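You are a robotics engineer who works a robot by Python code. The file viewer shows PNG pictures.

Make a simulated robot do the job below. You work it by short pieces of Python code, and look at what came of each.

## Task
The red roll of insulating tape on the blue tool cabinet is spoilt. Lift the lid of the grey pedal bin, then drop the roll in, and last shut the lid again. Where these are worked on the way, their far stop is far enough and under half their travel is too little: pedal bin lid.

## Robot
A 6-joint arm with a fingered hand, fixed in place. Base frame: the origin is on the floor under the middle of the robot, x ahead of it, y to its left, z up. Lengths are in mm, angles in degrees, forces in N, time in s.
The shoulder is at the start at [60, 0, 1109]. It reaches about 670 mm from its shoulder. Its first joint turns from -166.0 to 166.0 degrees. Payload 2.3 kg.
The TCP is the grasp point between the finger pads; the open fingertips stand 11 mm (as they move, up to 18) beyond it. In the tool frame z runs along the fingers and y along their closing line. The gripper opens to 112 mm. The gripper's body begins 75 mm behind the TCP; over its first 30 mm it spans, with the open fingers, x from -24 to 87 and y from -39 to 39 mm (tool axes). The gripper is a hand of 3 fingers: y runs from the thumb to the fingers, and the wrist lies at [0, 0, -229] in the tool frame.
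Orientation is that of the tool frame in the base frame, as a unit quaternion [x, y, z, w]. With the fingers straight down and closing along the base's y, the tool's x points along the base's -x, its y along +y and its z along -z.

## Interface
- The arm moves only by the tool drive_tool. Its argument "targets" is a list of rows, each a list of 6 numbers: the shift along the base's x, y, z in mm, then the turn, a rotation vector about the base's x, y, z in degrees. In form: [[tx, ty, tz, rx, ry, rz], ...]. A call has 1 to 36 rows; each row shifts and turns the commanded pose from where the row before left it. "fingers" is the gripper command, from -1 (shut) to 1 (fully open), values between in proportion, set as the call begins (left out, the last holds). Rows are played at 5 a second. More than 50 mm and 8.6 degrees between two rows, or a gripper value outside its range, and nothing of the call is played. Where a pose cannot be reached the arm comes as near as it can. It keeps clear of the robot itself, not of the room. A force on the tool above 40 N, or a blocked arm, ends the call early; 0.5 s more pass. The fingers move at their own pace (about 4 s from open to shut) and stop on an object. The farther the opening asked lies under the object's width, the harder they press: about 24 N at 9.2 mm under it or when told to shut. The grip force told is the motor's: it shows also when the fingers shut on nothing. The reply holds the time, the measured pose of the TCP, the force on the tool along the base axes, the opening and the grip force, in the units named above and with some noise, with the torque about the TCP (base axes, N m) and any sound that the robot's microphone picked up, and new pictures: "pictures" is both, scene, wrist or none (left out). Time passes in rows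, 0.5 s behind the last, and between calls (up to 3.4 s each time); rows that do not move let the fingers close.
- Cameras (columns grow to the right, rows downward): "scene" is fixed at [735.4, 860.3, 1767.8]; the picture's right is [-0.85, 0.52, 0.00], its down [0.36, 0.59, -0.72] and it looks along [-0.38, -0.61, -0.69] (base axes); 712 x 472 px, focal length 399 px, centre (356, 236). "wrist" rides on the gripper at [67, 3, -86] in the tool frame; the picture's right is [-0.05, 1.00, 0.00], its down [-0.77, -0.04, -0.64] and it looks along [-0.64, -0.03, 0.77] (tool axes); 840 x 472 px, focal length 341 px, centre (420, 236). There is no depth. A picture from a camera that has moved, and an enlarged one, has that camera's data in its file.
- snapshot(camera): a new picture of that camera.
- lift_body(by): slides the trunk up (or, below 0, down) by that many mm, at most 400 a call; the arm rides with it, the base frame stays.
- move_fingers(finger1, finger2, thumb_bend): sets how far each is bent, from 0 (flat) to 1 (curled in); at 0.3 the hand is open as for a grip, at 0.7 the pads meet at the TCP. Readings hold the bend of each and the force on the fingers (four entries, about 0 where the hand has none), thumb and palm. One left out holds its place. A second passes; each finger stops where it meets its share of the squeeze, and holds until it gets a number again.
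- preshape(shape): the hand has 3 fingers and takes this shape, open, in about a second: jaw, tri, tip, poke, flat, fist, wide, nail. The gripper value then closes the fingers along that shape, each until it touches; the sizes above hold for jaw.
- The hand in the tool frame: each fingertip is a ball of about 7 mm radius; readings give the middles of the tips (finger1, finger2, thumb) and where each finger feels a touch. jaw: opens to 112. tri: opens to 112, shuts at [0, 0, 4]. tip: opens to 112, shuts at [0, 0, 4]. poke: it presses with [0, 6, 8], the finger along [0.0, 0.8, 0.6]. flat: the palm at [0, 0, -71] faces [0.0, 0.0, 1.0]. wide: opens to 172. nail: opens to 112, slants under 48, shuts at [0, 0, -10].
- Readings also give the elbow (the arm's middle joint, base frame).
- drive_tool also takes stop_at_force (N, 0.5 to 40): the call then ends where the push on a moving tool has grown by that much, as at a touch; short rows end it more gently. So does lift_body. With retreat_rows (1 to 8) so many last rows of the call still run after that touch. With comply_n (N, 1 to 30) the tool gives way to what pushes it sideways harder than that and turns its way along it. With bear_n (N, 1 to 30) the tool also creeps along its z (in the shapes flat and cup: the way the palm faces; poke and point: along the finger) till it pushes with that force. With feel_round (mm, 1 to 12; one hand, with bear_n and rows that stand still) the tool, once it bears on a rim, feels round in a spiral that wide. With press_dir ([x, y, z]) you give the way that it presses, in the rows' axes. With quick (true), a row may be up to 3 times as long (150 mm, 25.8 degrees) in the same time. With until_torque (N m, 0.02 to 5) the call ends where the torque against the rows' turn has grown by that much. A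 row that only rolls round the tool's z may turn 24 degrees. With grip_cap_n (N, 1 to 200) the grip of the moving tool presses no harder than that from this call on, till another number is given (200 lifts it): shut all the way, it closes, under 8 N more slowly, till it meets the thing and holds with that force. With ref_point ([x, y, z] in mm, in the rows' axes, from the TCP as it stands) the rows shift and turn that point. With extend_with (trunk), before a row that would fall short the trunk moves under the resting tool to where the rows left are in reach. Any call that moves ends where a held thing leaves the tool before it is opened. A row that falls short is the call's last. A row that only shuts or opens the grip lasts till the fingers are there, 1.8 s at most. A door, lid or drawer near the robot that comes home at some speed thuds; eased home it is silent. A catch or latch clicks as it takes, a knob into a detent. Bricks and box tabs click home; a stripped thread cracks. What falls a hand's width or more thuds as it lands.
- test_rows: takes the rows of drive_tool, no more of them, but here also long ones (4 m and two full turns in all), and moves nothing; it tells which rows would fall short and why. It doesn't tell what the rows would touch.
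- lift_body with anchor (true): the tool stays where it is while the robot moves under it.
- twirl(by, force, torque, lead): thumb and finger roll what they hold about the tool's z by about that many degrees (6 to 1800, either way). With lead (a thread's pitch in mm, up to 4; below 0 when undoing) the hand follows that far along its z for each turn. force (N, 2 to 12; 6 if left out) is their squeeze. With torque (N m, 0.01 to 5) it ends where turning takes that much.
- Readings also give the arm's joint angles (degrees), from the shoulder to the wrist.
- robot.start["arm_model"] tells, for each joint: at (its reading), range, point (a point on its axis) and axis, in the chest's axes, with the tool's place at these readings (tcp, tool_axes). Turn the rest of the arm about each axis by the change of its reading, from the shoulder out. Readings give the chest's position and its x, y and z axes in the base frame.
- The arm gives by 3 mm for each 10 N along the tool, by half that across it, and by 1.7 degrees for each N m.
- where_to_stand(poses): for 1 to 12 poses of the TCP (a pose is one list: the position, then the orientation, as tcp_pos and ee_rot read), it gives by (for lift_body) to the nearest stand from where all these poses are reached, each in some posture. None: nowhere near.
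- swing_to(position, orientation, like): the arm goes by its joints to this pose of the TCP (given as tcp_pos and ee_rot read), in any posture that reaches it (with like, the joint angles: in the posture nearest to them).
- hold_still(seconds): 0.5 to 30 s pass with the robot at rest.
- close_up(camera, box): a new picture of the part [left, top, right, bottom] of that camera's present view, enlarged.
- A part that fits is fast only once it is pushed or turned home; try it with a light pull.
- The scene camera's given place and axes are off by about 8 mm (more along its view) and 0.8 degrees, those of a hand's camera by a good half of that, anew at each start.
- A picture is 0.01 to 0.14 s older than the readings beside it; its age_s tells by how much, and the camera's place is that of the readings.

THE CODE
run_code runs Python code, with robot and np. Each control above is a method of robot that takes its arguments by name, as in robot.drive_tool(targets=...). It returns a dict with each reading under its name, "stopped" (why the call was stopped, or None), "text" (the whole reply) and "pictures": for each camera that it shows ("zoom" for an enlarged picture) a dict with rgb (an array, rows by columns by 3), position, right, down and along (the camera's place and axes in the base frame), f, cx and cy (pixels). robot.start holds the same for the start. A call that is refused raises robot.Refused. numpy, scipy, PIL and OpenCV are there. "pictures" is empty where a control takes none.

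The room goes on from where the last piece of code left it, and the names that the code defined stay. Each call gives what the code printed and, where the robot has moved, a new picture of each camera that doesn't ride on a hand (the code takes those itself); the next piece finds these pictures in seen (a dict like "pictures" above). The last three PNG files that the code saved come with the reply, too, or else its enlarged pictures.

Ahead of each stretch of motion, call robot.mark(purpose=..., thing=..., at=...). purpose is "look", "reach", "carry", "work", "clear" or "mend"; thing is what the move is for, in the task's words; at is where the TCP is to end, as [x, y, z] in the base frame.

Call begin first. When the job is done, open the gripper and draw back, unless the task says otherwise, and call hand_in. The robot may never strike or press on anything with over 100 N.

Request:
begin()

```text
The code runs in /workdir/runs/start0.
t: 0.0
tcp_pos: [222.0, 187.2, 1214.9]
ee_rot: [0.0, 1.0, 0.002, 0.0]
ft_force: [-0.4, 0.4, -0.2]
wrist_torque: [0.03, 0.02, 0.01]
grip_width: 112.1
grasp_force: 0.0
shape: jaw
bend: [0.3, 0.3, 0.3]
finger forces: [0.0, 0.0, 0.0, 0.0, 0.0, 0.0]
fingertips: [[10.4, 62.3, 5.1], [-10.6, 61.6, 5.2], [0.1, -64.0, 4.7]]
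joint angles: [-48.5, 8.8, 0.0, 57.4, -62.0, 150.4, -103.5]
elbow: [101.6, 45.5, 1329.8]
trunk travel left (down, up): [-464.0, 126.0]
chest position: [-1.2, 2.4, 1106.7]
chest axes: [[1.0, 0.0, 0.0008], [0.0, 1.0, -0.0016], [-0.0008, 0.0016, 1.0]]
at 0 s; pictures: scene
```

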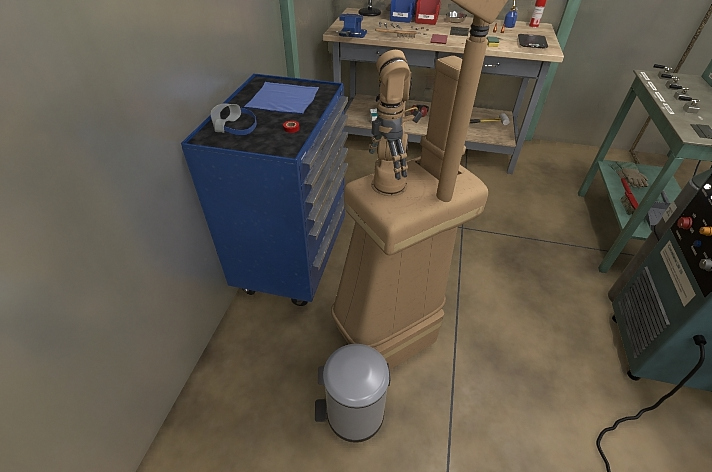

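```python
print(robot.start.keys())
print(robot.start['arm_model'])
from PIL import Image
r=robot.close_up(camera='scene',box=[290,320,420,460]); 
z=r['pictures']['zoom']; print({k:v for k,v in z.items() if k!='rgb'}, z['rgb'].shape)
Image.fromarray(z['rgb']).save('a.png'); zbin=z
r=robot.close_up(camera='scene',box=[250,95,330,155]); 
z=r['pictures']['zoom']; Image.fromarray(z['rgb']).save('b.png'); ztape=z;print({k:v for k,v in z.items() if k!='rgb'}, z['rgb'].shape)
r=robot.snapshot(camera='wrist'); w=r['pictures']['wrist']; Image.fromarray(w['rgb']).save('c.png');print({k:v for k,v in w.items() if k!='rgb'}); w0=w
```

```text
dict_keys(['stopped', 'text', 't', 'tcp_pos', 'ee_rot', 'ft_force', 'wrist_torque', 'grip_width', 'grasp_force', 'shape', 'bend', 'finger forces', 'fingertips', 'joint angles', 'elbow', 'trunk travel left (down, up)', 'chest position', 'chest axes', 'pictures', 'arm_model'])
{'at': [-48.51, 8.81, 0.0, 57.38, -62.0, 150.4, -103.48], 'range': [[-164.0, 164.0], [-84.0, 118.0], [0.0, 0.0], [2.0, 147.0], [-164.0, 164.0], [-164.0, 164.0], [-172.0, 172.0]], 'point': [[60.8, -1.6, -141.2], [60.9, -1.8, 0.1], [67.9, 5.9, 67.9], [104.0, 46.3, 221.6], [136.9, 83.4, 276.4], [224.0, 181.7, 334.4], [223.9, 182.1, 264.4]], 'axis': [[-0.0008, 0.0016, -1.0], [-0.7491, 0.6625, 0.0017], [0.0, 0.0, 0.0], [-0.7491, 0.6625, 0.0017], [0.6064, 0.6847, 0.4043], [0.2026, 0.8442, -0.4963], [-0.0013, 0.0049, -1.0]], 'slides': [False, False, False, False, False, False, False], 'tcp': [223.7, 182.9, 105.7], 'tool_axes': [[-1.0, 0.0016, 0.0013], [0.0016, 1.0, 0.0049], [-0.0013, 0.0049, -1.0]]}
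{'position': array([ 735.4,  860.3, 1767.8]), 'right': array([-0.8519,  0.5237,  0.    ]), 'down': array([ 0.3637,  0.5916, -0.7195]), 'along': array([-0.3768, -0.613 , -0.6945]), 'f': 1344.7, 'cx': 359.4, 'cy': -283.2, 'age_s': 0.061} (472, 712, 3)
{'position': array([ 735.4,  860.3, 1767.8]), 'right': array([-0.8519,  0.5237,  0.    ]), 'down': array([ 0.3637,  0.5916, -0.7195]), 'along': array([-0.3768, -0.613 , -0.6945]), 'f': 3137.6, 'cx': 875.2, 'cy': 1109.2, 'age_s': 0.061} (472, 712, 3)
{'position': array([ 154.7,  190.4, 1300.9]), 'right': array([0.0477, 0.9988, 0.0027]), 'down': array([ 0.7712, -0.0386,  0.6354]), 'along': array([ 0.6348, -0.0282, -0.7721]), 'f': 341.0, 'cx': 420.0, 'cy': 236.0, 'age_s': 0.041}
at 0 s; pictures: a.png, b.png, c.png
```

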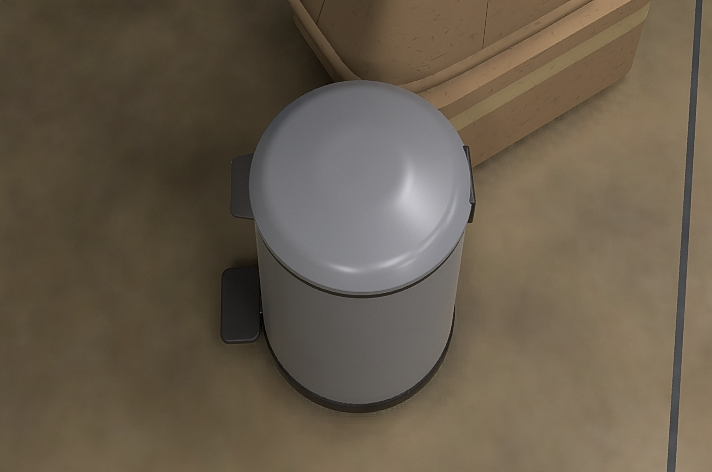

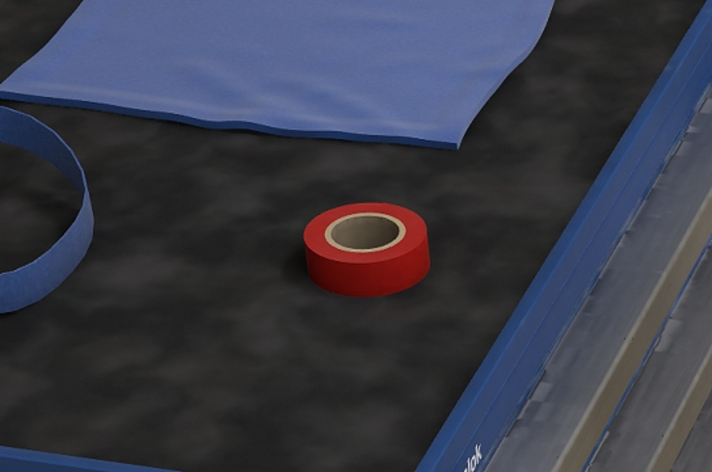

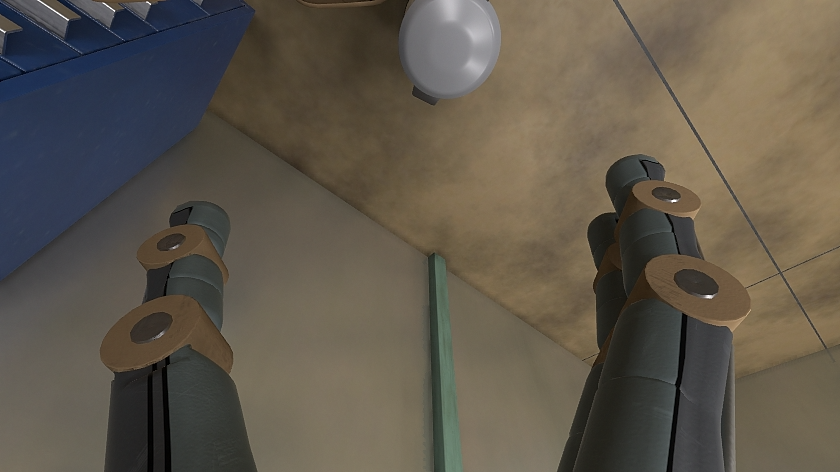

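```python
def ray(p,u,v):
    d=np.array(p['along'])+np.array(p['right'])*(u-p['cx'])/p['f']+np.array(p['down'])*(v-p['cy'])/p['f']
    return np.array(p['position'],float),d/np.linalg.norm(d)
def onz(p,u,v,z):
    o,d=ray(p,u,v); return o+d*(z-o[2])/d[2]
def proj(p,X):
    X=np.array(X,float)-p['position']; a=X@p['along']
    return np.stack([p['cx']+p['f']*(X@p['right'])/a,p['cy']+p['f']*(X@p['down'])/a],-1)
def tri(*rs):
    A=np.zeros((3,3));b=np.zeros(3)
    for o,d in rs:
        M=np.eye(3)-np.outer(d,d);A+=M;b+=M@o
    X=np.linalg.solve(A,b)
    return X,[float(np.linalg.norm(np.cross(X-o,d))) for o,d in rs]
def zoom(cam,box,fn):
    z=robot.close_up(camera=cam,box=box)['pictures']['zoom']; Image.fromarray(z['rgb']).save(fn); return z
wb=zoom('wrist',[370,0,530,115],'a.png')
zb2=zoom('scene',[305,340,405,410],'b.png')
zc=zoom('scene',[160,40,460,320],'c.png')
s0=robot.start['pictures']['scene']
print({k:v for k,v in wb.items() if k!='rgb'})
```

```text
{'position': array([ 154.7,  190.4, 1300.9]), 'right': array([0.0477, 0.9988, 0.0027]), 'down': array([ 0.7712, -0.0386,  0.6354]), 'along': array([ 0.6348, -0.0282, -0.7721]), 'f': 1399.6, 'cx': 296.9, 'cy': 968.6, 'age_s': 0.041}
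at 0 s; pictures: a.png, b.png, c.png
```

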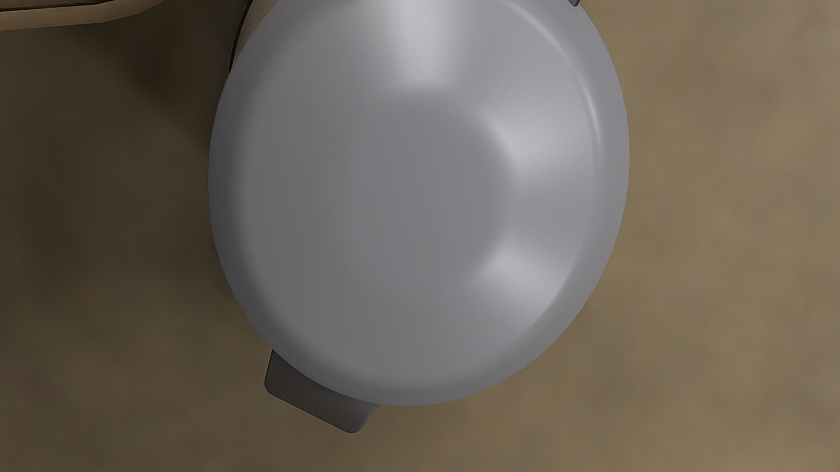

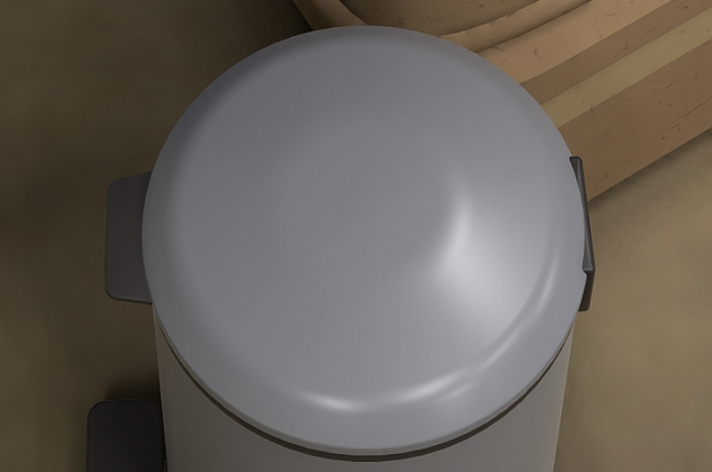

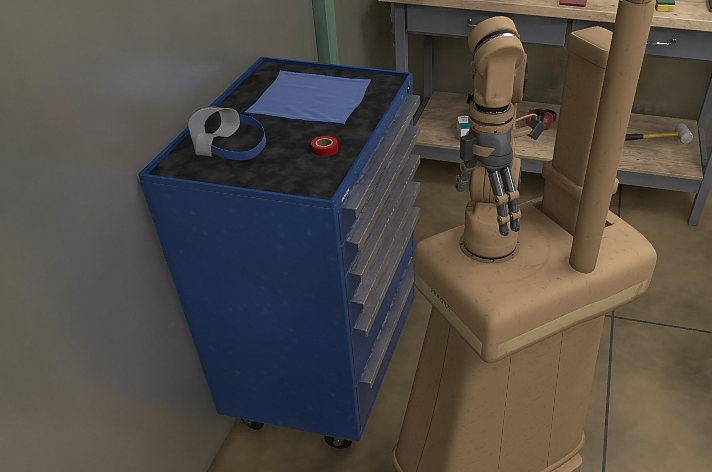

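```python
np.set_printoptions(precision=1,suppress=True)
print(tri(ray(zb2,106,179),ray(wb,262,389)))
print(tri(ray(zb2,105,299),ray(wb,356,436)))
print(tri(ray(zb2,151,172),ray(wb,273,350)))
print(tri(ray(zb2,153,303),ray(wb,378,404)))
from scipy.optimize import least_squares
ps=[(142,238),(153,303),(200,385),(280,438),(370,454),(450,438),(530,385),(575,310),(586,240),(570,160),(151,175)]
pw=[(209,170),(215,110),(232,65),(222,265),(273,350),(330,390),(410,405),(500,380),(570,315),(615,230),(629,150),(615,65),(585,10)]
def res(x):
    c=x[:2];z=x[2];R=x[3]
    return [np.linalg.norm(onz(zb2,*p,z)[:2]-c)-R for p in ps]+[np.linalg.norm(onz(wb,*p,z)[:2]-c)-R for p in pw]
o=least_squares(res,[300,200,400,120]);print(o.x,o.fun)
# bottom
for p in [(264,335),(300,392),(360,412),(420,388),(453,320)]: print(onz(zbin,*p,0))
for p in [(222,270),(222,342),(260,342)]: print('pedal',onz(zbin,*p,25))
for p in [(576,158),(590,270),(586,308)]: print('hinge',onz(zb2,*p,o.x[2]))
for z in (800,850,900,950,1000): print(onz(ztape,365,231,z), np.linalg.norm(onz(ztape,303,238,z)-onz(ztape,428,228,z)))
```

```text
(array([456.3, 147.4, 335.9]), [11.807064927667504, 11.807064927667401])
(array([490.1, 209.8, 335.8]), [11.345237484313415, 11.345237484313488])
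(array([432.2, 156.3, 335.1]), [11.6251629030059, 11.625162903005934])
(array([468.9, 225.4, 336.5]), [10.754303352318543, 10.75430335231847])
[346.8 251.4 337.8 125.2] [ 11.1   8.6   6.1   1.5  -2.8  -6.6  -9.8 -12.  -12.   -8.7  13.3  -2.2
   3.    5.4  -6.9  -9.8 -10.5  -9.8  -5.6  -1.8   5.4  11.6  15.7  16.8]
[478.2 208.2   0. ]
[473.3 292.5   0. ]
[421.9 351.6   0. ]
[343.4 366.8   0. ]
[261.1 319.5   0. ]
pedal [488.8 115.8  25. ]
pedal [531.1 197.3  25. ]
pedal [490.3 222.4  25. ]
hinge [227.8 268.7 337.8]
hinge [259.8 328.3 337.8]
hinge [274.3 345.1 337.8]
[  68.  -834.9  800. ] 77.67615498580466
[ 102.4 -747.3  850. ] 73.66312775983835
[ 136.9 -659.7  900. ] 69.65010053387205
[ 171.4 -572.2  950. ] 65.63707330790574
[ 205.9 -484.6 1000. ] 61.62404608193928
at 0 s; pictures: none, as the robot has not moved
```

```python
from scipy.spatial.transform import Rotation as Rot
import cv2
st=robot.start
R0=Rot.from_quat(st['ee_rot']).as_matrix(); P0=np.array(st['tcp_pos'])
tips=[P0+R0@np.array(t) for t in st['fingertips']]
def draw(p,pts,fn,col=(0,255,0),r=3):
    im=np.ascontiguousarray(p['rgb']).copy()
    for X in pts:
        u=proj(p,X); cv2.circle(im,(int(round(u[0])),int(round(u[1]))),r,col,1)
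    Image.fromarray(im).save(fn)
zh=zoom('scene',[340,120,450,200],'a.png'); draw(zh,tips+[w0['position']],'a.png')
print([proj(zh,t) for t in tips])
zr=zoom('scene',[310,150,510,380],'b.png')
wc=zoom('wrist',[130,0,420,160],'c.png')
```

```text
[array([435.9, 315.1]), array([393.2, 330.2]), array([243.1, 179.8])]
at 0 s; pictures: a.png, b.png, c.png
```

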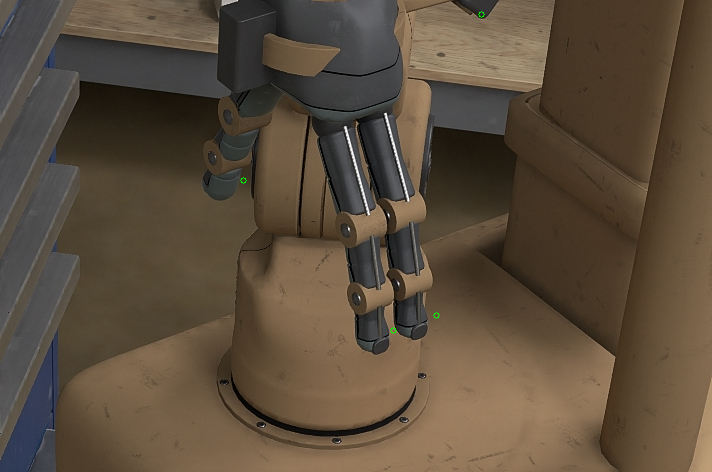

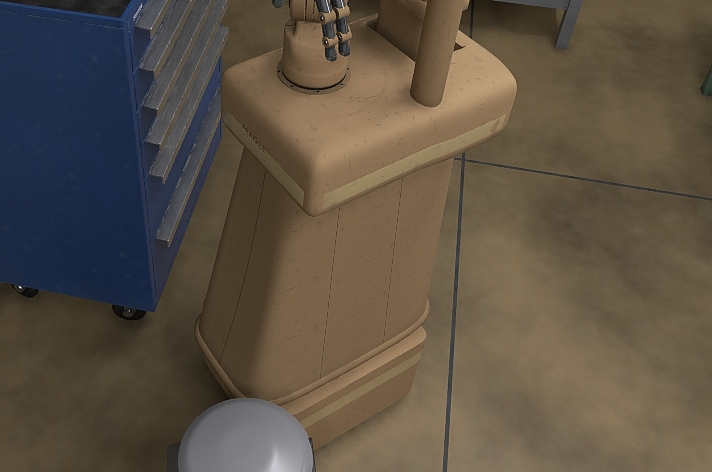

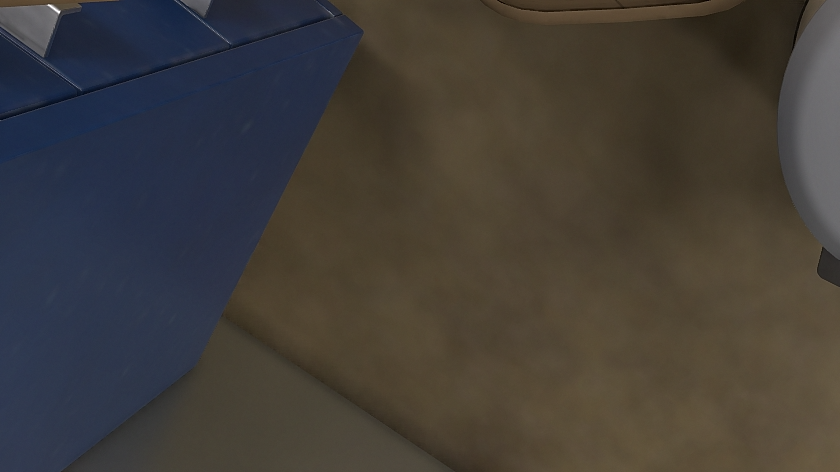

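```python
def corr(p,x):
    # x: 6 params in camera frame (shift mm, rot deg)
    A=np.stack([p['right'],p['down'],p['along']],1)
    q=dict(p); q['position']=np.array(p['position'])+A@x[:3]
    B=A@Rot.from_rotvec(np.radians(x[3:6])).as_matrix()
    q['right'],q['down'],q['along']=B[:,0],B[:,1],B[:,2]; return q
def isscene(p): return np.linalg.norm(np.array(p['position'])-[735.4,860.3,1767.8])<1
CAL=np.zeros(12)
def C(p,x=None):
    x=CAL if x is None else x
    return corr(p,x[:6] if isscene(p) else x[6:12])
known=[(zh,(412,326),tips[0],4),(zh,(373,341),tips[1],4),(zh,(220,186),tips[2],4)]
shared={'tA':[(zb2,(106,179),3),(wb,(262,389),2)],'tB':[(zb2,(105,299),3),(wb,(356,436),2)],
 'cabbot':[(zr,(154,312),1.5),(wc,(363,32),3)]}
lidobs=[(zb2,ps,3),(wb,pw,2)]
def BA():
    global CAL
    names=list(shared)
    X0=[tri(*[ray(C(p),*u) for p,u,s in shared[n]])[0] for n in names]
    def res(x):
        r=list(x[:12]/np.array([6,6,9,.6,.6,.6,3.5,3.5,5,.35,.35,.35]))
        for p,u,X,s in known: r+=list((proj(C(p,x),X)-u)/s)
        for p,pts,s in lidobs:
            q=C(p,x)
            r+=[(np.linalg.norm(onz(q,*u,x[14])[:2]-x[12:14])-x[15])/2.5 for u in pts]
        for i,n in enumerate(names):
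            for p,u,s in shared[n]: r+=list((proj(C(p,x),x[16+3*i:19+3*i])-u)/s)
        return np.array(r)
    o=least_squares(res,np.r_[CAL,345,250,337,123,np.ravel(X0)])
    CAL=o.x[:12]; sd=np.sqrt(np.diag(np.linalg.inv(o.jac.T@o.jac)))
    print('cal',np.round(CAL,2).tolist(),'cost',o.cost); print('lid',o.x[12:16],sd[12:16])
    out={}
    for i,n in enumerate(names): out[n]=o.x[16+3*i:19+3*i]; print(n,out[n],sd[16+3*i:19+3*i])
    return out,o.x[12:16]
pts,lid=BA()
def atxy(p,u,v,xy):
    o,d=ray(p,u,v); t=((np.array(xy)-o[:2])@d[:2])/(d[:2]@d[:2]); return o+t*d
print('cab top',atxy(C(zr),126,20,pts['cabbot'][:2]))
print('ring',atxy(C(zh),325,385,[60,0]))
for p in [(576,158),(590,270),(586,308)]: print('hinge',onz(C(zb2),*p,lid[2]+5))
```

```text
cal [-0.03, -1.03, 0.85, 0.12, 0.63, -0.45, -0.32, 0.43, 4.33, -0.22, -0.04, -0.04] cost 4.152593738455421
lid [337.6 254.5 353.1 125.2] [ 5.2  5.6 13.4  1.6]
tA [447.5 154.9 356.2] [ 5.2  6.3 14.1]
tB [481.  215.7 354.4] [ 5.3  6.  13.9]
cabbot [ 263.7 -289.3  124.5] [ 6.7 15.4 26.2]
cab top [ 259.3 -287.5  968.4]
ring [ 58.5   1.2 963.2]
hinge [214.  282.9 358.1]
hinge [245.8 341.7 358.1]
hinge [260.2 358.4 358.1]
at 0 s; pictures: none, as the robot has not moved
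```

```python
q=C(zr)
for p in [(222,78),(312,165),(517,85),(380,12)]: print('deck',onz(q,*p,945))
print('deck lower corner',atxy(q,313,216,[160,180]))
print('pole',onz(q,427,98,960), onz(q,411,95,960),onz(q,443,100,960))
print('column',onz(q,378,35,960), onz(q,415,62,960),onz(q,465,45,960))
for p in [(412,393),(318,447)]: print('base',onz(q,*p,0),onz(q,*p,30))
for p in [(196,330),(240,398),(280,398),(429,312)]: print('skirt',onz(q,*p,250),onz(q,*p,300))
for z in (940,960,980): print('tape',onz(C(ztape),365,231,z+20), np.linalg.norm(onz(C(ztape),303,238,z+20)-onz(C(ztape),428,228,z+20)))
for p in [(139,176),(336,203),(412,73),(262,58)]: print('cab',onz(C(zc),*p,968))
am=st['arm_model']
def fk(qd,chest=np.array(st['chest position'])):
    T=np.eye(4); P=[]
    for i in range(7):
        a=np.array(am['axis'][i]); p=np.array(am['point'][i])
        P.append(T[:3,:3]@p+T[:3,3]+chest)
        if i==2: continue
        a=a/np.linalg.norm(a)
        Rm=Rot.from_rotvec(a*np.radians(qd[i]-am['at'][i])).as_matrix()
        M=np.eye(4);M[:3,:3]=Rm;M[:3,3]=p-Rm@p; T=T@M
    return T[:3,:3]@np.array(am['tcp'])+T[:3,3]+chest, T[:3,:3]@np.array(am['tool_axes']).T, np.array(P)
print(fk(am['at'])); print(np.round(R0,4).tolist())
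zt=zoom('scene',[360,0,540,210],'a.png')
zhin=zoom('scene',[370,355,410,395],'b.png')
ztab=zoom('scene',[305,358,345,428],'c.png')
```

```text
deck [184.3 -83.9 945. ]
deck [177.8 166.2 945. ]
deck [-225.4  181.6  945. ]
deck [-167.8 -108.   945. ]
deck lower corner [170.3 171.5 836.4]
pole [-59.2 144.9 960. ] [-42.2 125.9 960. ] [-77.8 161.8 960. ]
column [-102.4  -34.4  960. ] [-106.    60.3  960. ] [-212.8   66.1  960. ]
base [-200.7  168.4    0. ] [-184.8  180.1   30. ]
base [ 79.1 164.6   0. ] [ 90.2 176.4  30. ]
skirt [ 242.1 -109.   250. ] [258.3 -77.1 300. ]
skirt [247.3  88.2 250. ] [263.4 113.6 300. ]
skirt [175.9 131.6 250. ] [194.3 155.6 300. ]
skirt [-238.7  123.7  250. ] [-206.7  147.9  300. ]
tape [ 164.2 -550.2  960. ] 64.83748700833453
tape [ 178.3 -515.3  980. ] 63.23250524905669
tape [ 192.5 -480.5 1000. ] 61.62752348977896
cab [ 590.5 -604.2  968. ]
cab [ 260.3 -283.6  968. ]
cab [-216.2 -775.8  968. ]
cab [  112.8 -1087.2   968. ]
(array([ 222.5,  185.3, 1212.4]), array([[-1.,  0., -0.],
       [ 0.,  1.,  0.],
       [ 0.,  0., -1.]]), array([[  59.6,    0.8,  965.5],
       [  59.7,    0.6, 1106.8],
       [  66.7,    8.3, 1174.6],
       [ 102.8,   48.7, 1328.3],
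       [ 135.7,   85.8, 1383.1],
       [ 222.8,  184.1, 1441.1],
       [ 222.7,  184.5, 1371.1]]))
[[-1.0, 0.0, 0.0], [0.0, 1.0, 0.004], [0.0, 0.004, -1.0]]
at 0 s; pictures: a.png, b.png, c.png
```

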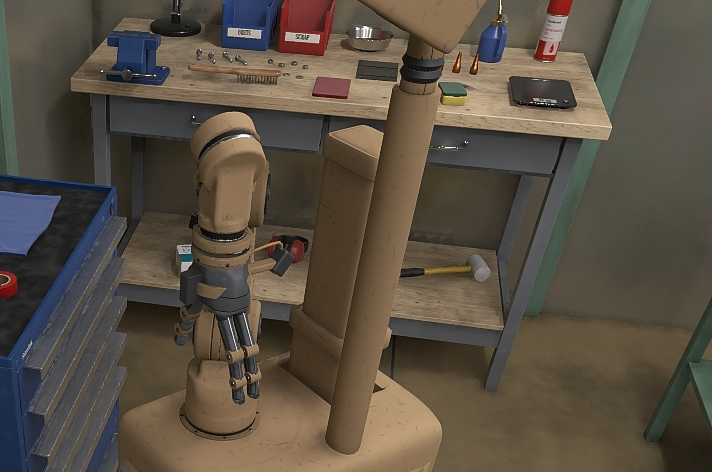

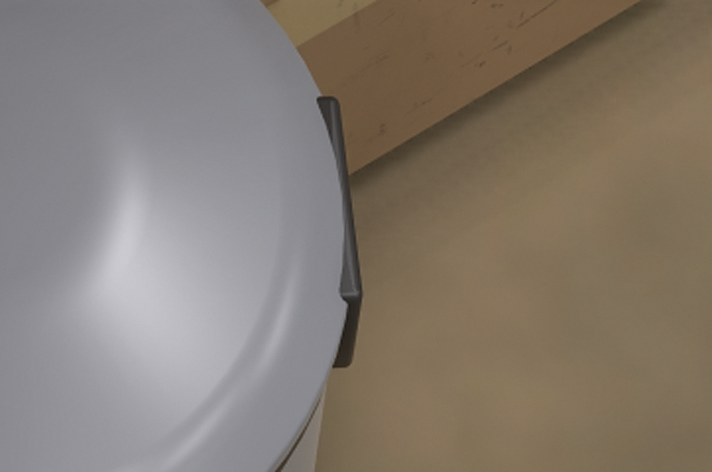

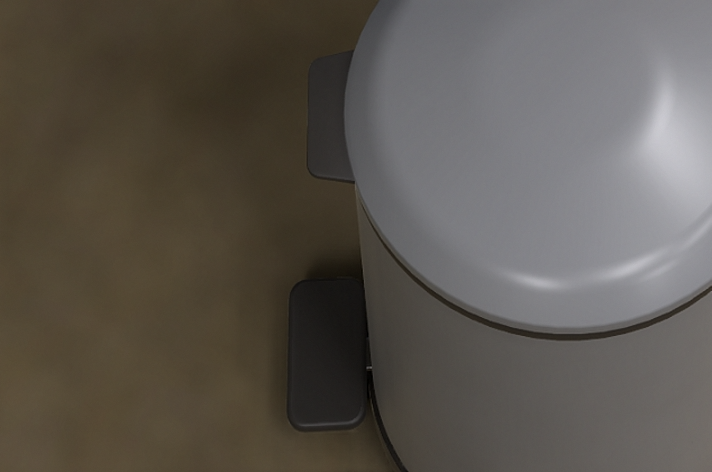

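```python
rng=np.array(am['range']); idx=[0,1,3,4,5,6]
ch0=np.array(st['chest position'])
def ik(P,R,q0,dz=0):
    def res(x):
        q=np.zeros(7);q[idx]=x; p,r,_=fk(q,ch0+[0,0,dz])
        return np.r_[p-P,200*Rot.from_matrix(r@R.T).as_rotvec()]
    o=least_squares(res,np.array(q0)[idx]); q=np.zeros(7);q[idx]=o.x
    return q,np.linalg.norm(o.fun)
def interp(P1,R1,P2,R2,n):
    rv=Rot.from_matrix(R2@R1.T).as_rotvec()
    return [(P1+(P2-P1)*t,Rot.from_rotvec(rv*t).as_matrix()@R1) for t in np.linspace(0,1,n+1)[1:]]
def follow(path,q,dz,every=1):
    for i,(P,R) in enumerate(path):
        q,e=ik(P,R,q,dz)
        if i%every==0 or i==len(path)-1: print(P,q[idx],round(e,1),'LIM' if np.any((q<rng[:,0]-.01)|(q>rng[:,1]+.01)) else '', 'elbow',fk(q,ch0+[0,0,dz])[2][3],'wr',P-229*R[:,2])
    return q
Z=np.array([0,0,1.])
def setlid(c,tabmid,Rl=125):
    global U,A,H,LC
    LC=np.array(c,float); U=np.r_[np.array(tabmid)[:2]-LC[:2],0];U/=np.linalg.norm(U);A=np.cross(Z,U);H=LC-U*Rl
setlid(lid[:3],(pts['tA']+pts['tB'])/2)
def lidpose(th,r,l,n,pitch,yaw,fb=True):
    t=np.radians(th); rr=U*np.cos(t)+Z*np.sin(t); nn=-U*np.sin(t)+Z*np.cos(t)
    p,y=np.radians([pitch,yaw]); h=A*np.cos(y)-rr*np.sin(y)
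    z=h*np.cos(p)-nn*np.sin(p); yy=h*np.sin(p)+nn*np.cos(p)
    if fb: yy=-yy
    return H+rr*r+A*l+nn*n,np.stack([np.cross(yy,z),yy,z],1)
for fb in (True,False):
    print('fingers below',fb)
    Pa,Ra=lidpose(0,275,-80,10,28,12,fb)
    print(np.degrees(Rot.from_matrix(Ra@R0.T).magnitude()))
    q=follow(interp(P0+[0,0,-400],R0,Pa,Ra,16),am['at'],-400,4)
    q=follow([lidpose(th,265,-12,0,28-th*.18,12+th*.35,fb) for th in range(0,111,10)],q,-400,2)
```

```text
fingers below True
165.75038817356648
[235.1 182.5 786.7] [-49.9   2.9  73.  -48.6 125.6 -94.1] 0.0  elbow [ 86.7  32.  933.8] wr [ 213.7  183.1 1014.7]
[287.3 163.8 673.7] [-46.7 -11.4 125.3 -33.3  52.7 -91. ] 0.0  elbow [ 49.2 -11.2 937. ] wr [189.5 138.3 879.2]
[339.5 145.1 560.7] [ -20.5   12.8  154.    -8.5  -36.7 -125.3] 0.0 LIM elbow [134.9  28.3 923.2] wr [206.8  55.7 724.6]
[391.7 126.4 447.8] [   8.5   62.7  122.9  -41.6  -70.3 -148.8] 0.0  elbow [274.5 -31.5 784.6] wr [283.1 -32.6 571.7]
[430.8 112.4 363.1] [  14.7   94.2   66.6  -77.4  -74.2 -137.6] 0.0  elbow [278.3 -56.6 659.9] wr [372.9 -81.3 470.6]
[454.7 176.8 353.1] [   3.    99.6   55.1  -71.7  -69.3 -132.1] 0.0  elbow [279.9 -10.8 638.7] wr [396.7 -16.9 460.6]
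[440.6 184.5 443.7] [   0.8   71.6   92.2  -62.6  -66.4 -165.3] 0.0  elbow [286.3  -2.5 750.2] wr [373.7  -3.6 555.8]
[400.3 206.6 523.4] [  -6.    46.3  119.5  -54.2  -60.4 -191.1] 0.0 LIM elbow [244.9  19.8 843.1] wr [325.2  28.3 646. ]
[338.4 240.4 582.6] [ -22.3   21.1  140.   -40.2  -46.3 -214.4] 0.0 LIM elbow [162.   42.1 909.4] wr [251.2  78.9 719.6]
[262.5 281.9 614. ] [ -56.4    3.7  146.9   16.   -22.9 -269.5] 0.0 LIM elbow [ 84.7  37.5 933.2] wr [156.  145.8 764.3]
[181.8 326.  614. ] [ -92.8   12.1  132.8  106.   -43.3 -334.1] 0.0 LIM elbow [ 56.1  77.4 924.3] wr [ 48.5 223.6 769.6]
[142.6 347.4 602.1] [-103.9   23.8  118.8  124.7  -57.8 -341.6] 0.0 LIM elbow [ 31.  116.5 904.2] wr [ -6.  264.3 755.2]
fingers below False
63.76308149427553
[235.1 182.5 786.7] [-43.9   3.1  72.6 -42.1 126.1 -89.1] 0.0  elbow [ 90.5  29.7 933.6] wr [ 232.7  166.3 1015.1]
[287.3 163.8 673.7] [-22.4  -1.8 112.7  -0.4  70.  -90.4] 0.0  elbow [ 81.    8.9 936.4] wr [273.1  88.4 889.4]
[339.5 145.1 560.7] [  -3.7   21.4  125.7   48.8   45.5 -140.1] 0.0  elbow [171.    7.5 908.8] wr [310.6  16.8 748.2]
[391.7 126.4 447.8] [   8.9   60.6  106.5   69.6   58.7 -180.9] 0.0 LIM elbow [271.3 -32.8 792.5] wr [346.4 -44.4 593.5]
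[430.8 112.4 363.1] [  14.7   94.2   66.6   61.2   74.2 -179.1] 0.0 LIM elbow [278.3 -56.7 659.9] wr [372.9 -81.3 470.6]
[454.7 176.8 353.1] [   3.    99.7   55.1   70.1   69.3 -170.3] 0.0  elbow [279.8 -10.9 638.6] wr [396.7 -16.9 460.6]
[440.6 184.5 443.7] [   0.8   71.6   92.2   81.1   66.5 -201.7] 0.0 LIM elbow [286.3  -2.6 750.1] wr [373.7  -3.6 555.8]
[400.3 206.6 523.4] [  -6.    46.3  119.5   93.4   60.5 -223.6] 0.0 LIM elbow [244.9  19.7 843.1] wr [325.2  28.3 646. ]
[338.4 240.4 582.6] [ -22.3   21.1  140.1  115.7   46.4 -238.6] 0.0 LIM elbow [162.   42.1 909.4] wr [251.2  78.9 719.6]
[262.5 281.9 614. ] [ -56.5    3.7  146.9  184.5   22.9 -281.1] 0.0 LIM elbow [ 84.6  37.5 933.2] wr [156.  145.8 764.3]
[181.8 326.  614. ] [ -92.9   12.1  132.7  263.6   43.4 -356.7] 0.0 LIM elbow [ 56.1  77.4 924.3] wr [ 48.5 223.6 769.6]
[142.6 347.4 602.1] [-103.9   23.8  118.8  273.9   57.8 -372.5] 0.0 LIM elbow [ 31.  116.5 904.2] wr [ -6.  264.3 755.2]
at 0 s; pictures: none, as the robot has not moved
```

```python
Pa,Ra=lidpose(0,275,-80,10,28,12)
qa,e=ik(Pa,Ra,[14,94,0,66,61,74,1],-400);print(qa,e)
q=follow([lidpose(th,265,-12,0,28-th*.25,12+th*.62) for th in range(0,111,10)],qa,-400,1)
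print('joint path')
for t in np.linspace(0,1,9):
    p,r,J=fk(np.array(am['at'])*(1-t)+qa*t,ch0+[0,0,-400]);print(p,np.round(r[:,2],2).tolist(),np.round(r[:,0],2).tolist())
```

```text
[14.7 94.2  0.  66.6 61.2 74.2  0.9] 3.524222028643851e-12
[454.7 176.8 353.1] [ 3.  99.6 55.1 70.1 69.3  9.7] 0.0  elbow [279.9 -10.9 638.7] wr [396.7 -16.9 460.6]
[451.1 178.8 399.1] [ 2.8 86.4 71.1 70.6 69.6 -4.3] 0.0  elbow [289.6 -10.7 690.9] wr [397.7 -15.8 507.4]
[440.6 184.5 443.7] [  1.6  73.6  84.7  70.4  68.  -14.5] 0.0  elbow [287.6  -5.7 742.4] wr [393.5  -8.5 557.6]
[423.5 193.9 485.6] [ -0.9  60.6  96.7  70.3  64.4 -21.1] 0.0  elbow [273.8   3.8 792.7] wr [382.8   5.7 609.6]
[400.3 206.6 523.4] [ -5.1  47.4 107.4  70.3  58.5 -23.6] 0.0  elbow [247.8  17.  839.5] wr [364.4  27.4 661.5]
[371.6 222.2 556.1] [-11.4  34.2 116.2  69.7  50.2 -20.9] 0.0  elbow [210.2  30.7 879.1] wr [337.9  56.7 710.7]
[338.4 240.4 582.6] [-20.9  21.8 122.4  65.5  39.7 -10. ] 0.0  elbow [165.4  40.5 908. ] wr [303.4  93.3 754.6]
[301.7 260.5 602.1] [-34.   12.2 124.8  48.8  28.8  16.5] 0.0  elbow [124.2  43.6 924.1] wr [261.6 136.7 790.5]
[262.5 281.9 614. ] [-50.3   7.8 122.6   8.6  26.5  64. ] 0.0  elbow [ 98.7  46.9 929.5] wr [213.6 185.7 816. ]
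[222.1 303.9 618.1] [-66.9  10.2 115.3 -23.9  39.2  96.6] 0.0  elbow [ 87.5  64.7 926.7] wr [161.6 238.9 829.1]
[181.8 326.  614. ] [-80.7  19.  102.7 -38.5  57.7 106.8] 0.0  elbow [ 76.5 101.8 913.4] wr [107.7 294.7 828.4]
[142.6 347.4 602.1] [-90.8  32.9  84.4 -47.   78.3 106.5] 0.0  elbow [ 57.7 149.7 882.9] wr [ 54.5 351.1 813.4]
joint path
[222.5 185.3 812.4] [-0.0, 0.0, -1.0] [-1.0, 0.0, 0.0]
[249.  202.4 761.1] [-0.19, 0.02, -0.98] [-0.96, 0.2, 0.18]
[274.7 214.4 707.8] [-0.36, 0.1, -0.93] [-0.83, 0.41, 0.37]
[300.6 222.  655. ] [-0.48, 0.26, -0.84] [-0.59, 0.61, 0.53]
[329.1 224.2 603.5] [-0.51, 0.46, -0.72] [-0.22, 0.74, 0.63]
[361.4 217.6 551.8] [-0.43, 0.67, -0.6] [0.22, 0.73, 0.65]
[395.1 197.8 496.5] [-0.25, 0.83, -0.5] [0.65, 0.53, 0.55]
[422.2 162.  434.2] [-0.0, 0.89, -0.45] [0.93, 0.16, 0.32]
[430.8 112.4 363.1] [0.25, 0.85, -0.47] [0.96, -0.29, -0.0]
at 0 s; pictures: none, as the robot has not moved
```

```python
robot.mark(purpose='reach',thing='pedal bin lid',at=[455,177,353])
r=robot.lift_body(by=-400); print(r['text']); cur=r
def snap(cam,fn):
    z=robot.snapshot(camera=cam)['pictures'][cam]; Image.fromarray(z['rgb']).save(fn); return z
w1=snap('wrist','a.png')
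c=proj(C(w1),LC); print(c)
wb1=zoom('wrist',[int(c[0]-130),max(0,int(c[1]-105)),int(c[0]+130),int(c[1]+100)],'b.png')
```

```text
t: 5.4
tcp_pos: [220.6, 186.4, 813.1]
ee_rot: [0.0, 1.0, 0.002, 0.001]
ft_force: [-0.4, 0.0, 0.1]
wrist_torque: [0.02, 0.03, 0.01]
grip_width: 112.1
grasp_force: 0.0
shape: jaw
bend: [0.3, 0.3, 0.3]
finger forces: [0.0, 0.0, 0.1, 0.0, 0.1, 0.0]
fingertips: [[10.4, 62.3, 5.1], [-10.6, 61.6, 5.2], [0.1, -64.0, 4.7]]
joint angles: [-48.6, 8.7, 0.0, 57.6, -61.8, 150.1, -103.1]
elbow: [103.3, 48.9, 930.5]
trunk travel left (down, up): [-64.0, 526.0]
chest position: [-1.1, 1.8, 708.7]
chest axes: [[1.0, 0.0, 0.0008], [0.0, 1.0, -0.0016], [-0.0008, 0.0016, 1.0]]
[467.9  98.7]
at 5 s; pictures: scene, a.png, b.png
```

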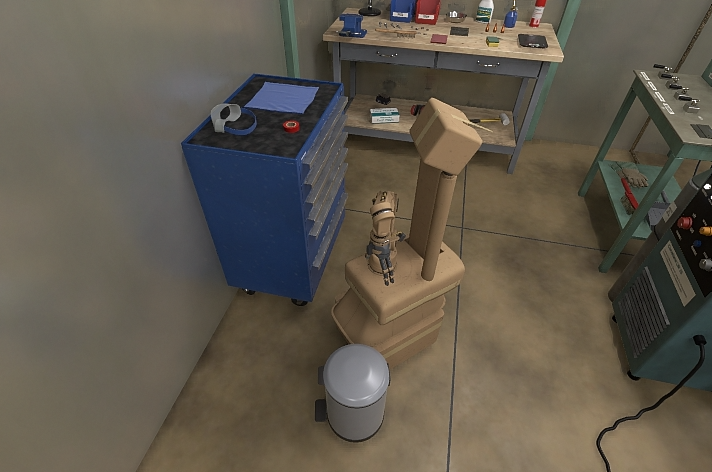

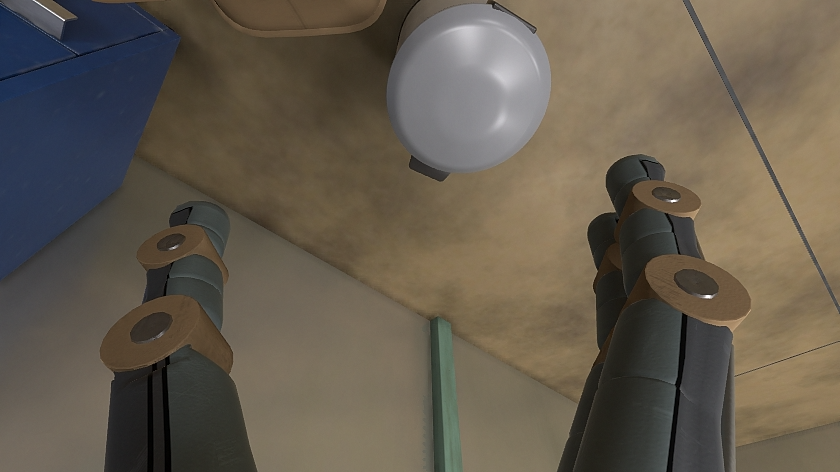

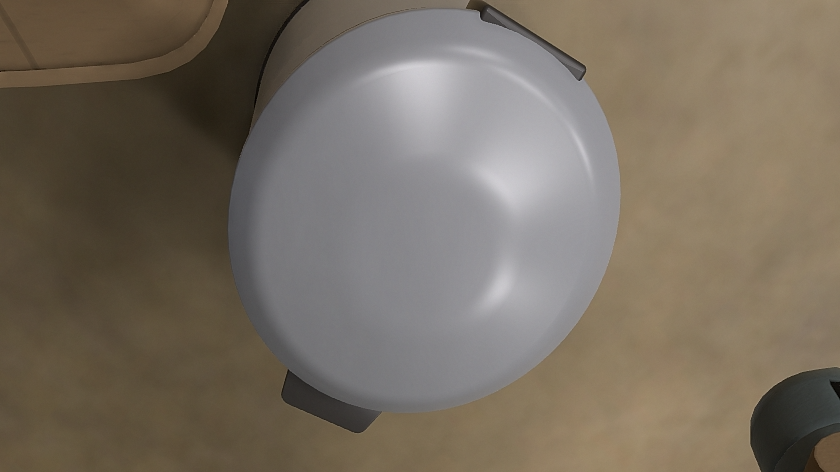

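```python
shared['tA'].append((wb1,(280,399),1.5)); shared['tB'].append((wb1,(361,435),1.5))
shared['hA']=[(zhin,(339,97),6),(wb1,(488,4),2)]
shared['hB']=[(zhin,(362,294),6),(wb1,(587,66),2)]
shared['cabbot'].append((w1,(181,39),1))
lidobs.append((wb1,[(228,225),(235,175),(250,135),(290,75),(350,30),(430,8),(600,105),(620,190),(605,265),(560,340),(490,395),(410,413),(340,401),(289,370),(245,305)],2))
def pose(r): return np.array(r['tcp_pos']),Rot.from_quat(r['ee_rot']).as_matrix()
def tipsof(r):
    P,R=pose(r); return [P+R@np.array(t) for t in r['fingertips']]
zh1=zoom('scene',[340,230,440,296],'a.png'); draw(C(zh1),tipsof(cur),'a.png'); print([proj(C(zh1),t) for t in tipsof(cur)])
pts,lid=BA()
```

```text
[array([371.6, 369.8]), array([331.1, 388.2]), array([194.6, 197.3])]
cal [1.4, -0.0, 4.14, 0.24, 0.52, -0.24, 0.96, -0.01, 4.64, -0.51, -0.14, -0.12] cost 6.946530886664449
lid [340.9 253.  361.8 124.4] [4.  3.5 5.6 0.9]
tA [449.6 154.1 364.1] [4.3 3.8 5.7]
tB [483.2 213.9 362.6] [4.5 3.8 5.6]
cabbot [ 269.5 -283.1  143.3] [ 4.7  7.5 11.8]
hA [215.1 283.1 367.2] [3.7 3.3 6.6]
hB [246.9 341.5 366.5] [3.9 3.4 6.3]
at 5 s; pictures: a.png
```

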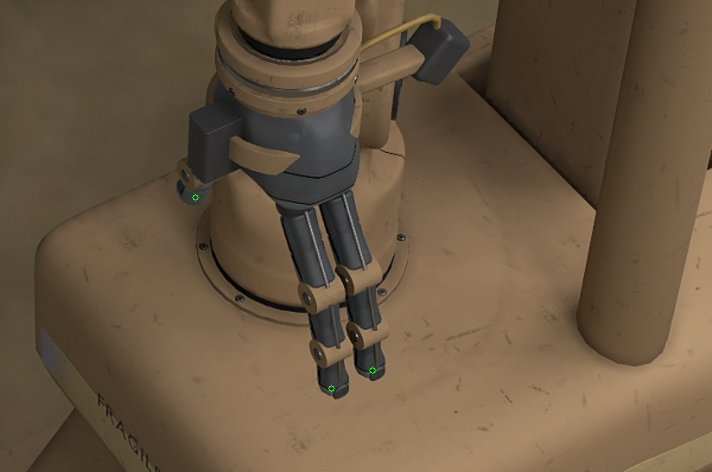

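```python
tp=tipsof(cur)
known+=[(zh1,(370,368),tp[0],3),(zh1,(333,387),tp[1],3),(zh1,(192,192),tp[2],4)]
pts,lid=BA()
setlid(lid[:3],(pts['tA']+pts['tB'])/2); print(H,U*100)
def torows(path,start=None):
    P,R=pose(cur) if start is None else start; rows=[]
    for p,r_ in path:
        rows.append(np.r_[p-P,np.degrees(Rot.from_matrix(r_@R.T).as_rotvec())].tolist());P,R=p,r_
    return rows
def mx(rows):
    a=np.array(rows);return len(rows),np.linalg.norm(a[:,:3],axis=1).max(),np.linalg.norm(a[:,3:],axis=1).max()
def ease(n,k=0.2):
    t=(np.arange(n)+.5)/n; v=np.minimum(1,np.minimum(t,1-t)/k+.15); return np.cumsum(v)/v.sum()
def dzof(r): return r['chest position'][2]-ch0[2]
def bez(ps,t):
    ps=[np.array(p,float) for p in ps]
    while len(ps)>1: ps=[a*(1-t)+b*t for a,b in zip(ps[:-1],ps[1:])]
    return ps[0]
Pa,Ra=lidpose(0,278,-75,2,28,12)
qa,e=ik(Pa,Ra,qa,dzof(cur)); qc=np.array(cur['joint angles']); Pc,Rc=pose(cur)
path=[(bez([Pc,[330,200,680],Pa-A*45+U*15+Z*70,Pa],t),fk(qc*(1-t)+qa*t)[1]) for t in ease(30)]
follow(path,qc,dzof(cur),3)
rows=torows(path);print(mx(rows)); print(robot.test_rows(targets=rows)['text'])
```

```text
cal [-0.35, -0.91, 0.11, 0.12, 0.64, -0.35, 3.76, -1.54, 4.65, -0.53, -0.05, -0.15] cost 9.176415409323353
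lid [340.5 256.9 359.3 124.7] [2.  2.4 4.5 0.7]
tA [449.5 157.9 361.6] [2.2 2.8 4.8]
tB [483.2 217.9 360.1] [2.2 2.8 4.7]
cabbot [ 269.4 -279.2  141.7] [ 3.3  6.8 11.2]
hA [214.3 286.9 364.5] [2.3 2.4 5.3]
hB [246.1 345.5 363.9] [2.3 2.3 5. ]
[230.8 317.  359.3] [ 87.7 -48.1   0. ]
[223.6 186.7 809.4] [ -48.1    9.1   58.5  -59.7  148.2 -101.1] 0.0  elbow [103.9  49.2 930. ] wr [ 226.7  186.  1038.4]
[245.1 187.2 781.2] [-41.5  14.1  60.4 -50.9 142.  -95.8] 0.0  elbow [123.6  56.6 923.3] wr [ 270.1  186.1 1008.8]
[280.9 181.  727.6] [-30.8  23.7  63.3 -37.6 132.2 -87.5] 0.0  elbow [162.5  61.3 906.2] wr [342.3 168.4 947.8]
[315.8 168.  667.3] [-20.3  36.   63.  -26.1 124.8 -79.7] 0.0  elbow [208.9  55.3 876.1] wr [409.  129.1 872.9]
[348.  151.3 604.9] [-10.5  51.2  57.5 -16.6 121.2 -71.7] 0.0  elbow [253.7  36.2 828.5] wr [459.9  74.3 789.3]
[376.5 133.9 543.2] [ -1.6  68.9  45.8  -8.5 121.3 -61.2] 0.0  elbow [283.9   6.9 763. ] wr [488.3  12.7 702.2]
[400.6 118.9 485.1] [  5.9  89.1  26.3  -0.6 123.8 -45.4] 0.0  elbow [287.7 -23.1 682.2] wr [490.2 -44.2 618.6]
[419.6 109.3 433.3] [ 11.8 103.7  15.6  13.2 115.9 -22.6] 1.6  elbow [270.2 -43.1 625. ] wr [467.  -83.9 546.8]
[432.6 108.1 390.7] [ 14.8 123.1  -7.7  25.7 108.1   8.6] 0.0 LIM elbow [228.9 -43.9 558.4] wr [425.6 -95.8 494.5]
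[437.8 114.4 366.8] [ 14.2 137.1 -26.   34.3  97.2  36.9] 0.0 LIM elbow [189.2 -32.  520.6] wr [390.5 -83.2 472.4]
[438.6 117.6 361.3] [ 13.5 140.8 -30.9  36.3  93.3  45.7] 0.0 LIM elbow [177.5 -27.4 512.4] wr [380.4 -76.1 468.8]
(30, np.float64(24.090812201482887), np.float64(9.755860213027974))
would fall short: row 21, 22 (row 21: the arm is stretched; short by 15.0 mm and 7.0 degrees; another posture of the arm reaches the last pose; with extend_with the robot looks for a place from which the rows are in reach)
fingertips at the last pose, as now bent (base frame): [[443.0, 90.0, 305.0], [424.0, 96.0, 305.0], [450.0, 148.0, 416.0]]
at 5 s; pictures: scene
```

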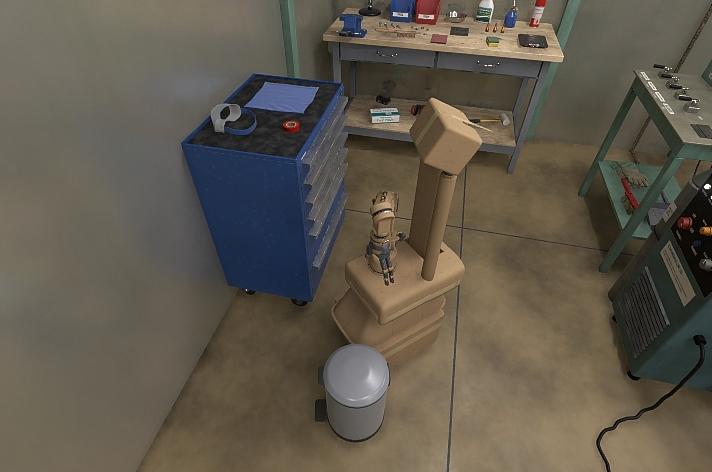

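```python
def jpath(ctrl,n,Pend=None,Rend=None,k=0.2):
    # bezier in joint space, resampled evenly, ends matched to the measured start and the wanted end
    ch=ch0+[0,0,dzof(cur)]; Pc,Rc=pose(cur)
    ts=np.linspace(0,1,300); F=[fk(bez(ctrl,t),ch) for t in ts]
    d=[0]+[np.hypot(np.linalg.norm(b[0]-a[0])/50,np.degrees(Rot.from_matrix(b[1]@a[1].T).magnitude())/8.6) for a,b in zip(F[:-1],F[1:])]
    s=np.cumsum(d);s/=s[-1]; out=[]
    e0=Pc-F[0][0]; r0=Rot.from_matrix(Rc@F[0][1].T).as_rotvec()
    for x in ease(n,k):
        p,r_,_=fk(bez(ctrl,np.interp(x,s,ts)),ch)
        out.append((p+e0*(1-x),Rot.from_rotvec(r0*(1-x)).as_matrix()@Rot.from_matrix(r_).as_matrix()))
    return out
qm=qa*0.7+qc*0.3; qm[0]=14
path=jpath([qc,qm,qa],32)
for p,r_ in path[::3]+path[-1:]: print(p,'rad/lat',round((p-LC)@U),round((p-LC)@A))
rows=torows(path);print(mx(rows)); print(robot.test_rows(targets=rows)['text'])
```

```text
[224.  187.4 808.8] rad/lat -69 -117
[247.5 192.8 778. ] rad/lat -51 -101
[285.1 195.6 725.3] rad/lat -19 -80
[319.6 193.2 673.7] rad/lat 12 -66
[350.5 187.3 626.4] rad/lat 42 -56
[379.2 178.2 582.2] rad/lat 72 -50
[405.3 165.7 539.1] rad/lat 101 -49
[427.  150.3 494.7] rad/lat 127 -52
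[441.2 133.9 446.8] rad/lat 147 -59
[444.3 121.3 396.6] rad/lat 156 -69
[439.7 117.8 365.8] rad/lat 154 -74
[438.6 117.6 361.3] rad/lat 153 -75
(32, np.float64(22.795656711256765), np.float64(7.286283477377106))
every row is in reach
fingertips at the last pose, as now bent (base frame): [[443.0, 90.0, 305.0], [424.0, 96.0, 305.0], [450.0, 148.0, 416.0]]
at 5 s; pictures: scene
```

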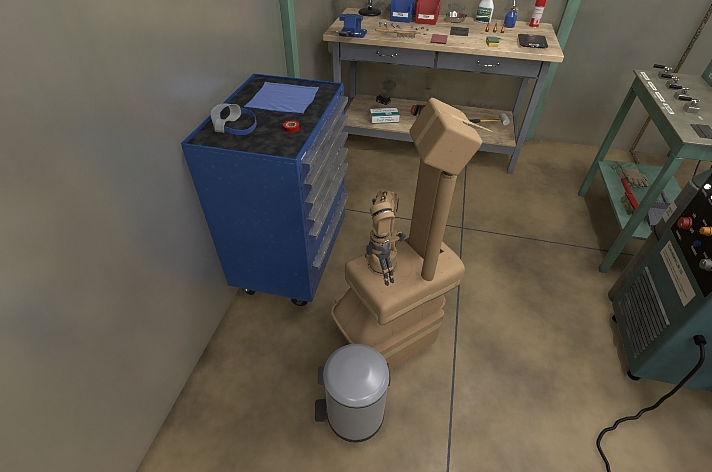

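```python
robot.mark(purpose='reach',thing='pedal bin lid',at=Pa.tolist())
cur=robot.drive_tool(targets=rows,fingers=-0.46); print(cur['text'])
w2=snap('wrist','a.png')
zs2=zoom('scene',[280,325,400,405],'b.png')
print([proj(C(w2),pts[k]) for k in ('tA','tB')],[proj(C(zs2),t) for t in tipsof(cur)])
```

```text
t: 12.4
tcp_pos: [440.4, 118.7, 362.1]
ee_rot: [0.847, -0.125, 0.074, -0.511]
ft_force: [0.1, 0.2, 0.4]
wrist_torque: [-0.02, -0.04, 0.03]
grip_width: 30.9
grasp_force: 0.0
shape: jaw
bend: [0.59, 0.59, 0.59]
finger forces: [0.0, 0.1, 0.0, 0.0, 0.1, 0.0]
fingertips: [[10.1, 22.1, 4.4], [-9.3, 21.8, 4.3], [-0.5, -22.8, 2.9]]
joint angles: [13.4, 96.6, 0.0, 61.1, 60.9, 74.5, 4.4]
elbow: [277.9, -51.3, 651.4]
joints allow a turn about the tool's z of: [160.0, -170.0]
trunk travel left (down, up): [-64.0, 526.0]
chest position: [-0.6, 1.4, 708.7]
chest axes: [[1.0, 0.0, 0.0001], [0.0, 1.0, -0.0009], [-0.0001, 0.0009, 1.0]]
[array([367.4, 176.8]), array([318.7,  92.8])] [array([195.8, 202.7]), array([224.6, 195.7]), array([213.6, 194.1])]
at 12 s; pictures: scene, a.png, b.png
```

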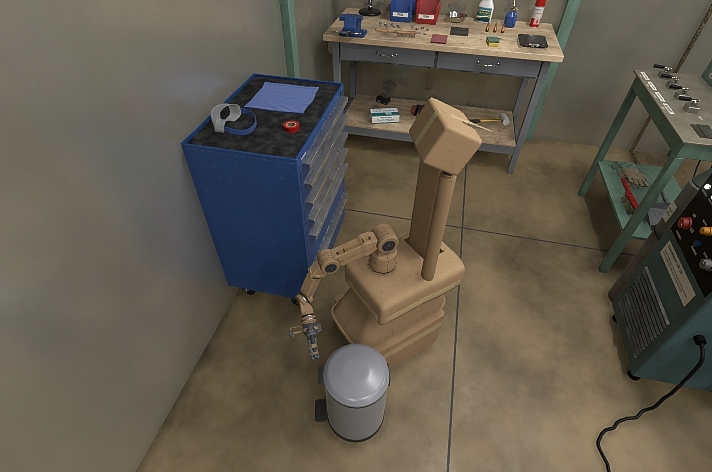

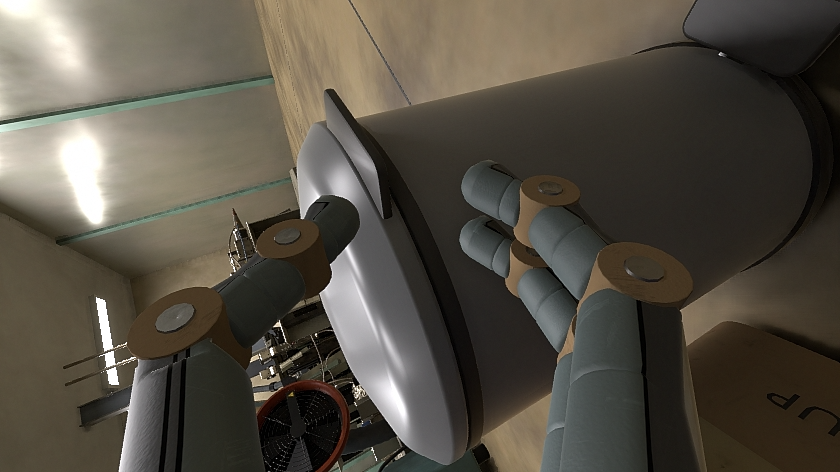

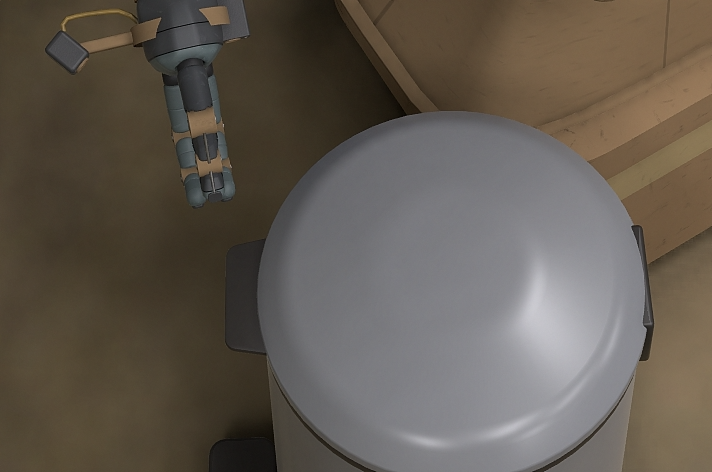

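```python
wz2=zoom('wrist',[270,70,570,270],'a.png')
tp=tipsof(cur)
print([proj(C(w2),t) for t in tp])
print([proj(C(wz2),t) for t in tp],[proj(C(wz2),pts[k]) for k in ('tA','tB')])
```

```text
[array([483., 188.]), array([478. , 237.8]), array([339.8, 224.2])]
[array([568.8, 278.4]), array([556.9, 396.1]), array([230.8, 363.9])] [array([295.8, 252. ]), array([180.8,  53.7])]
at 12 s; pictures: a.png
```

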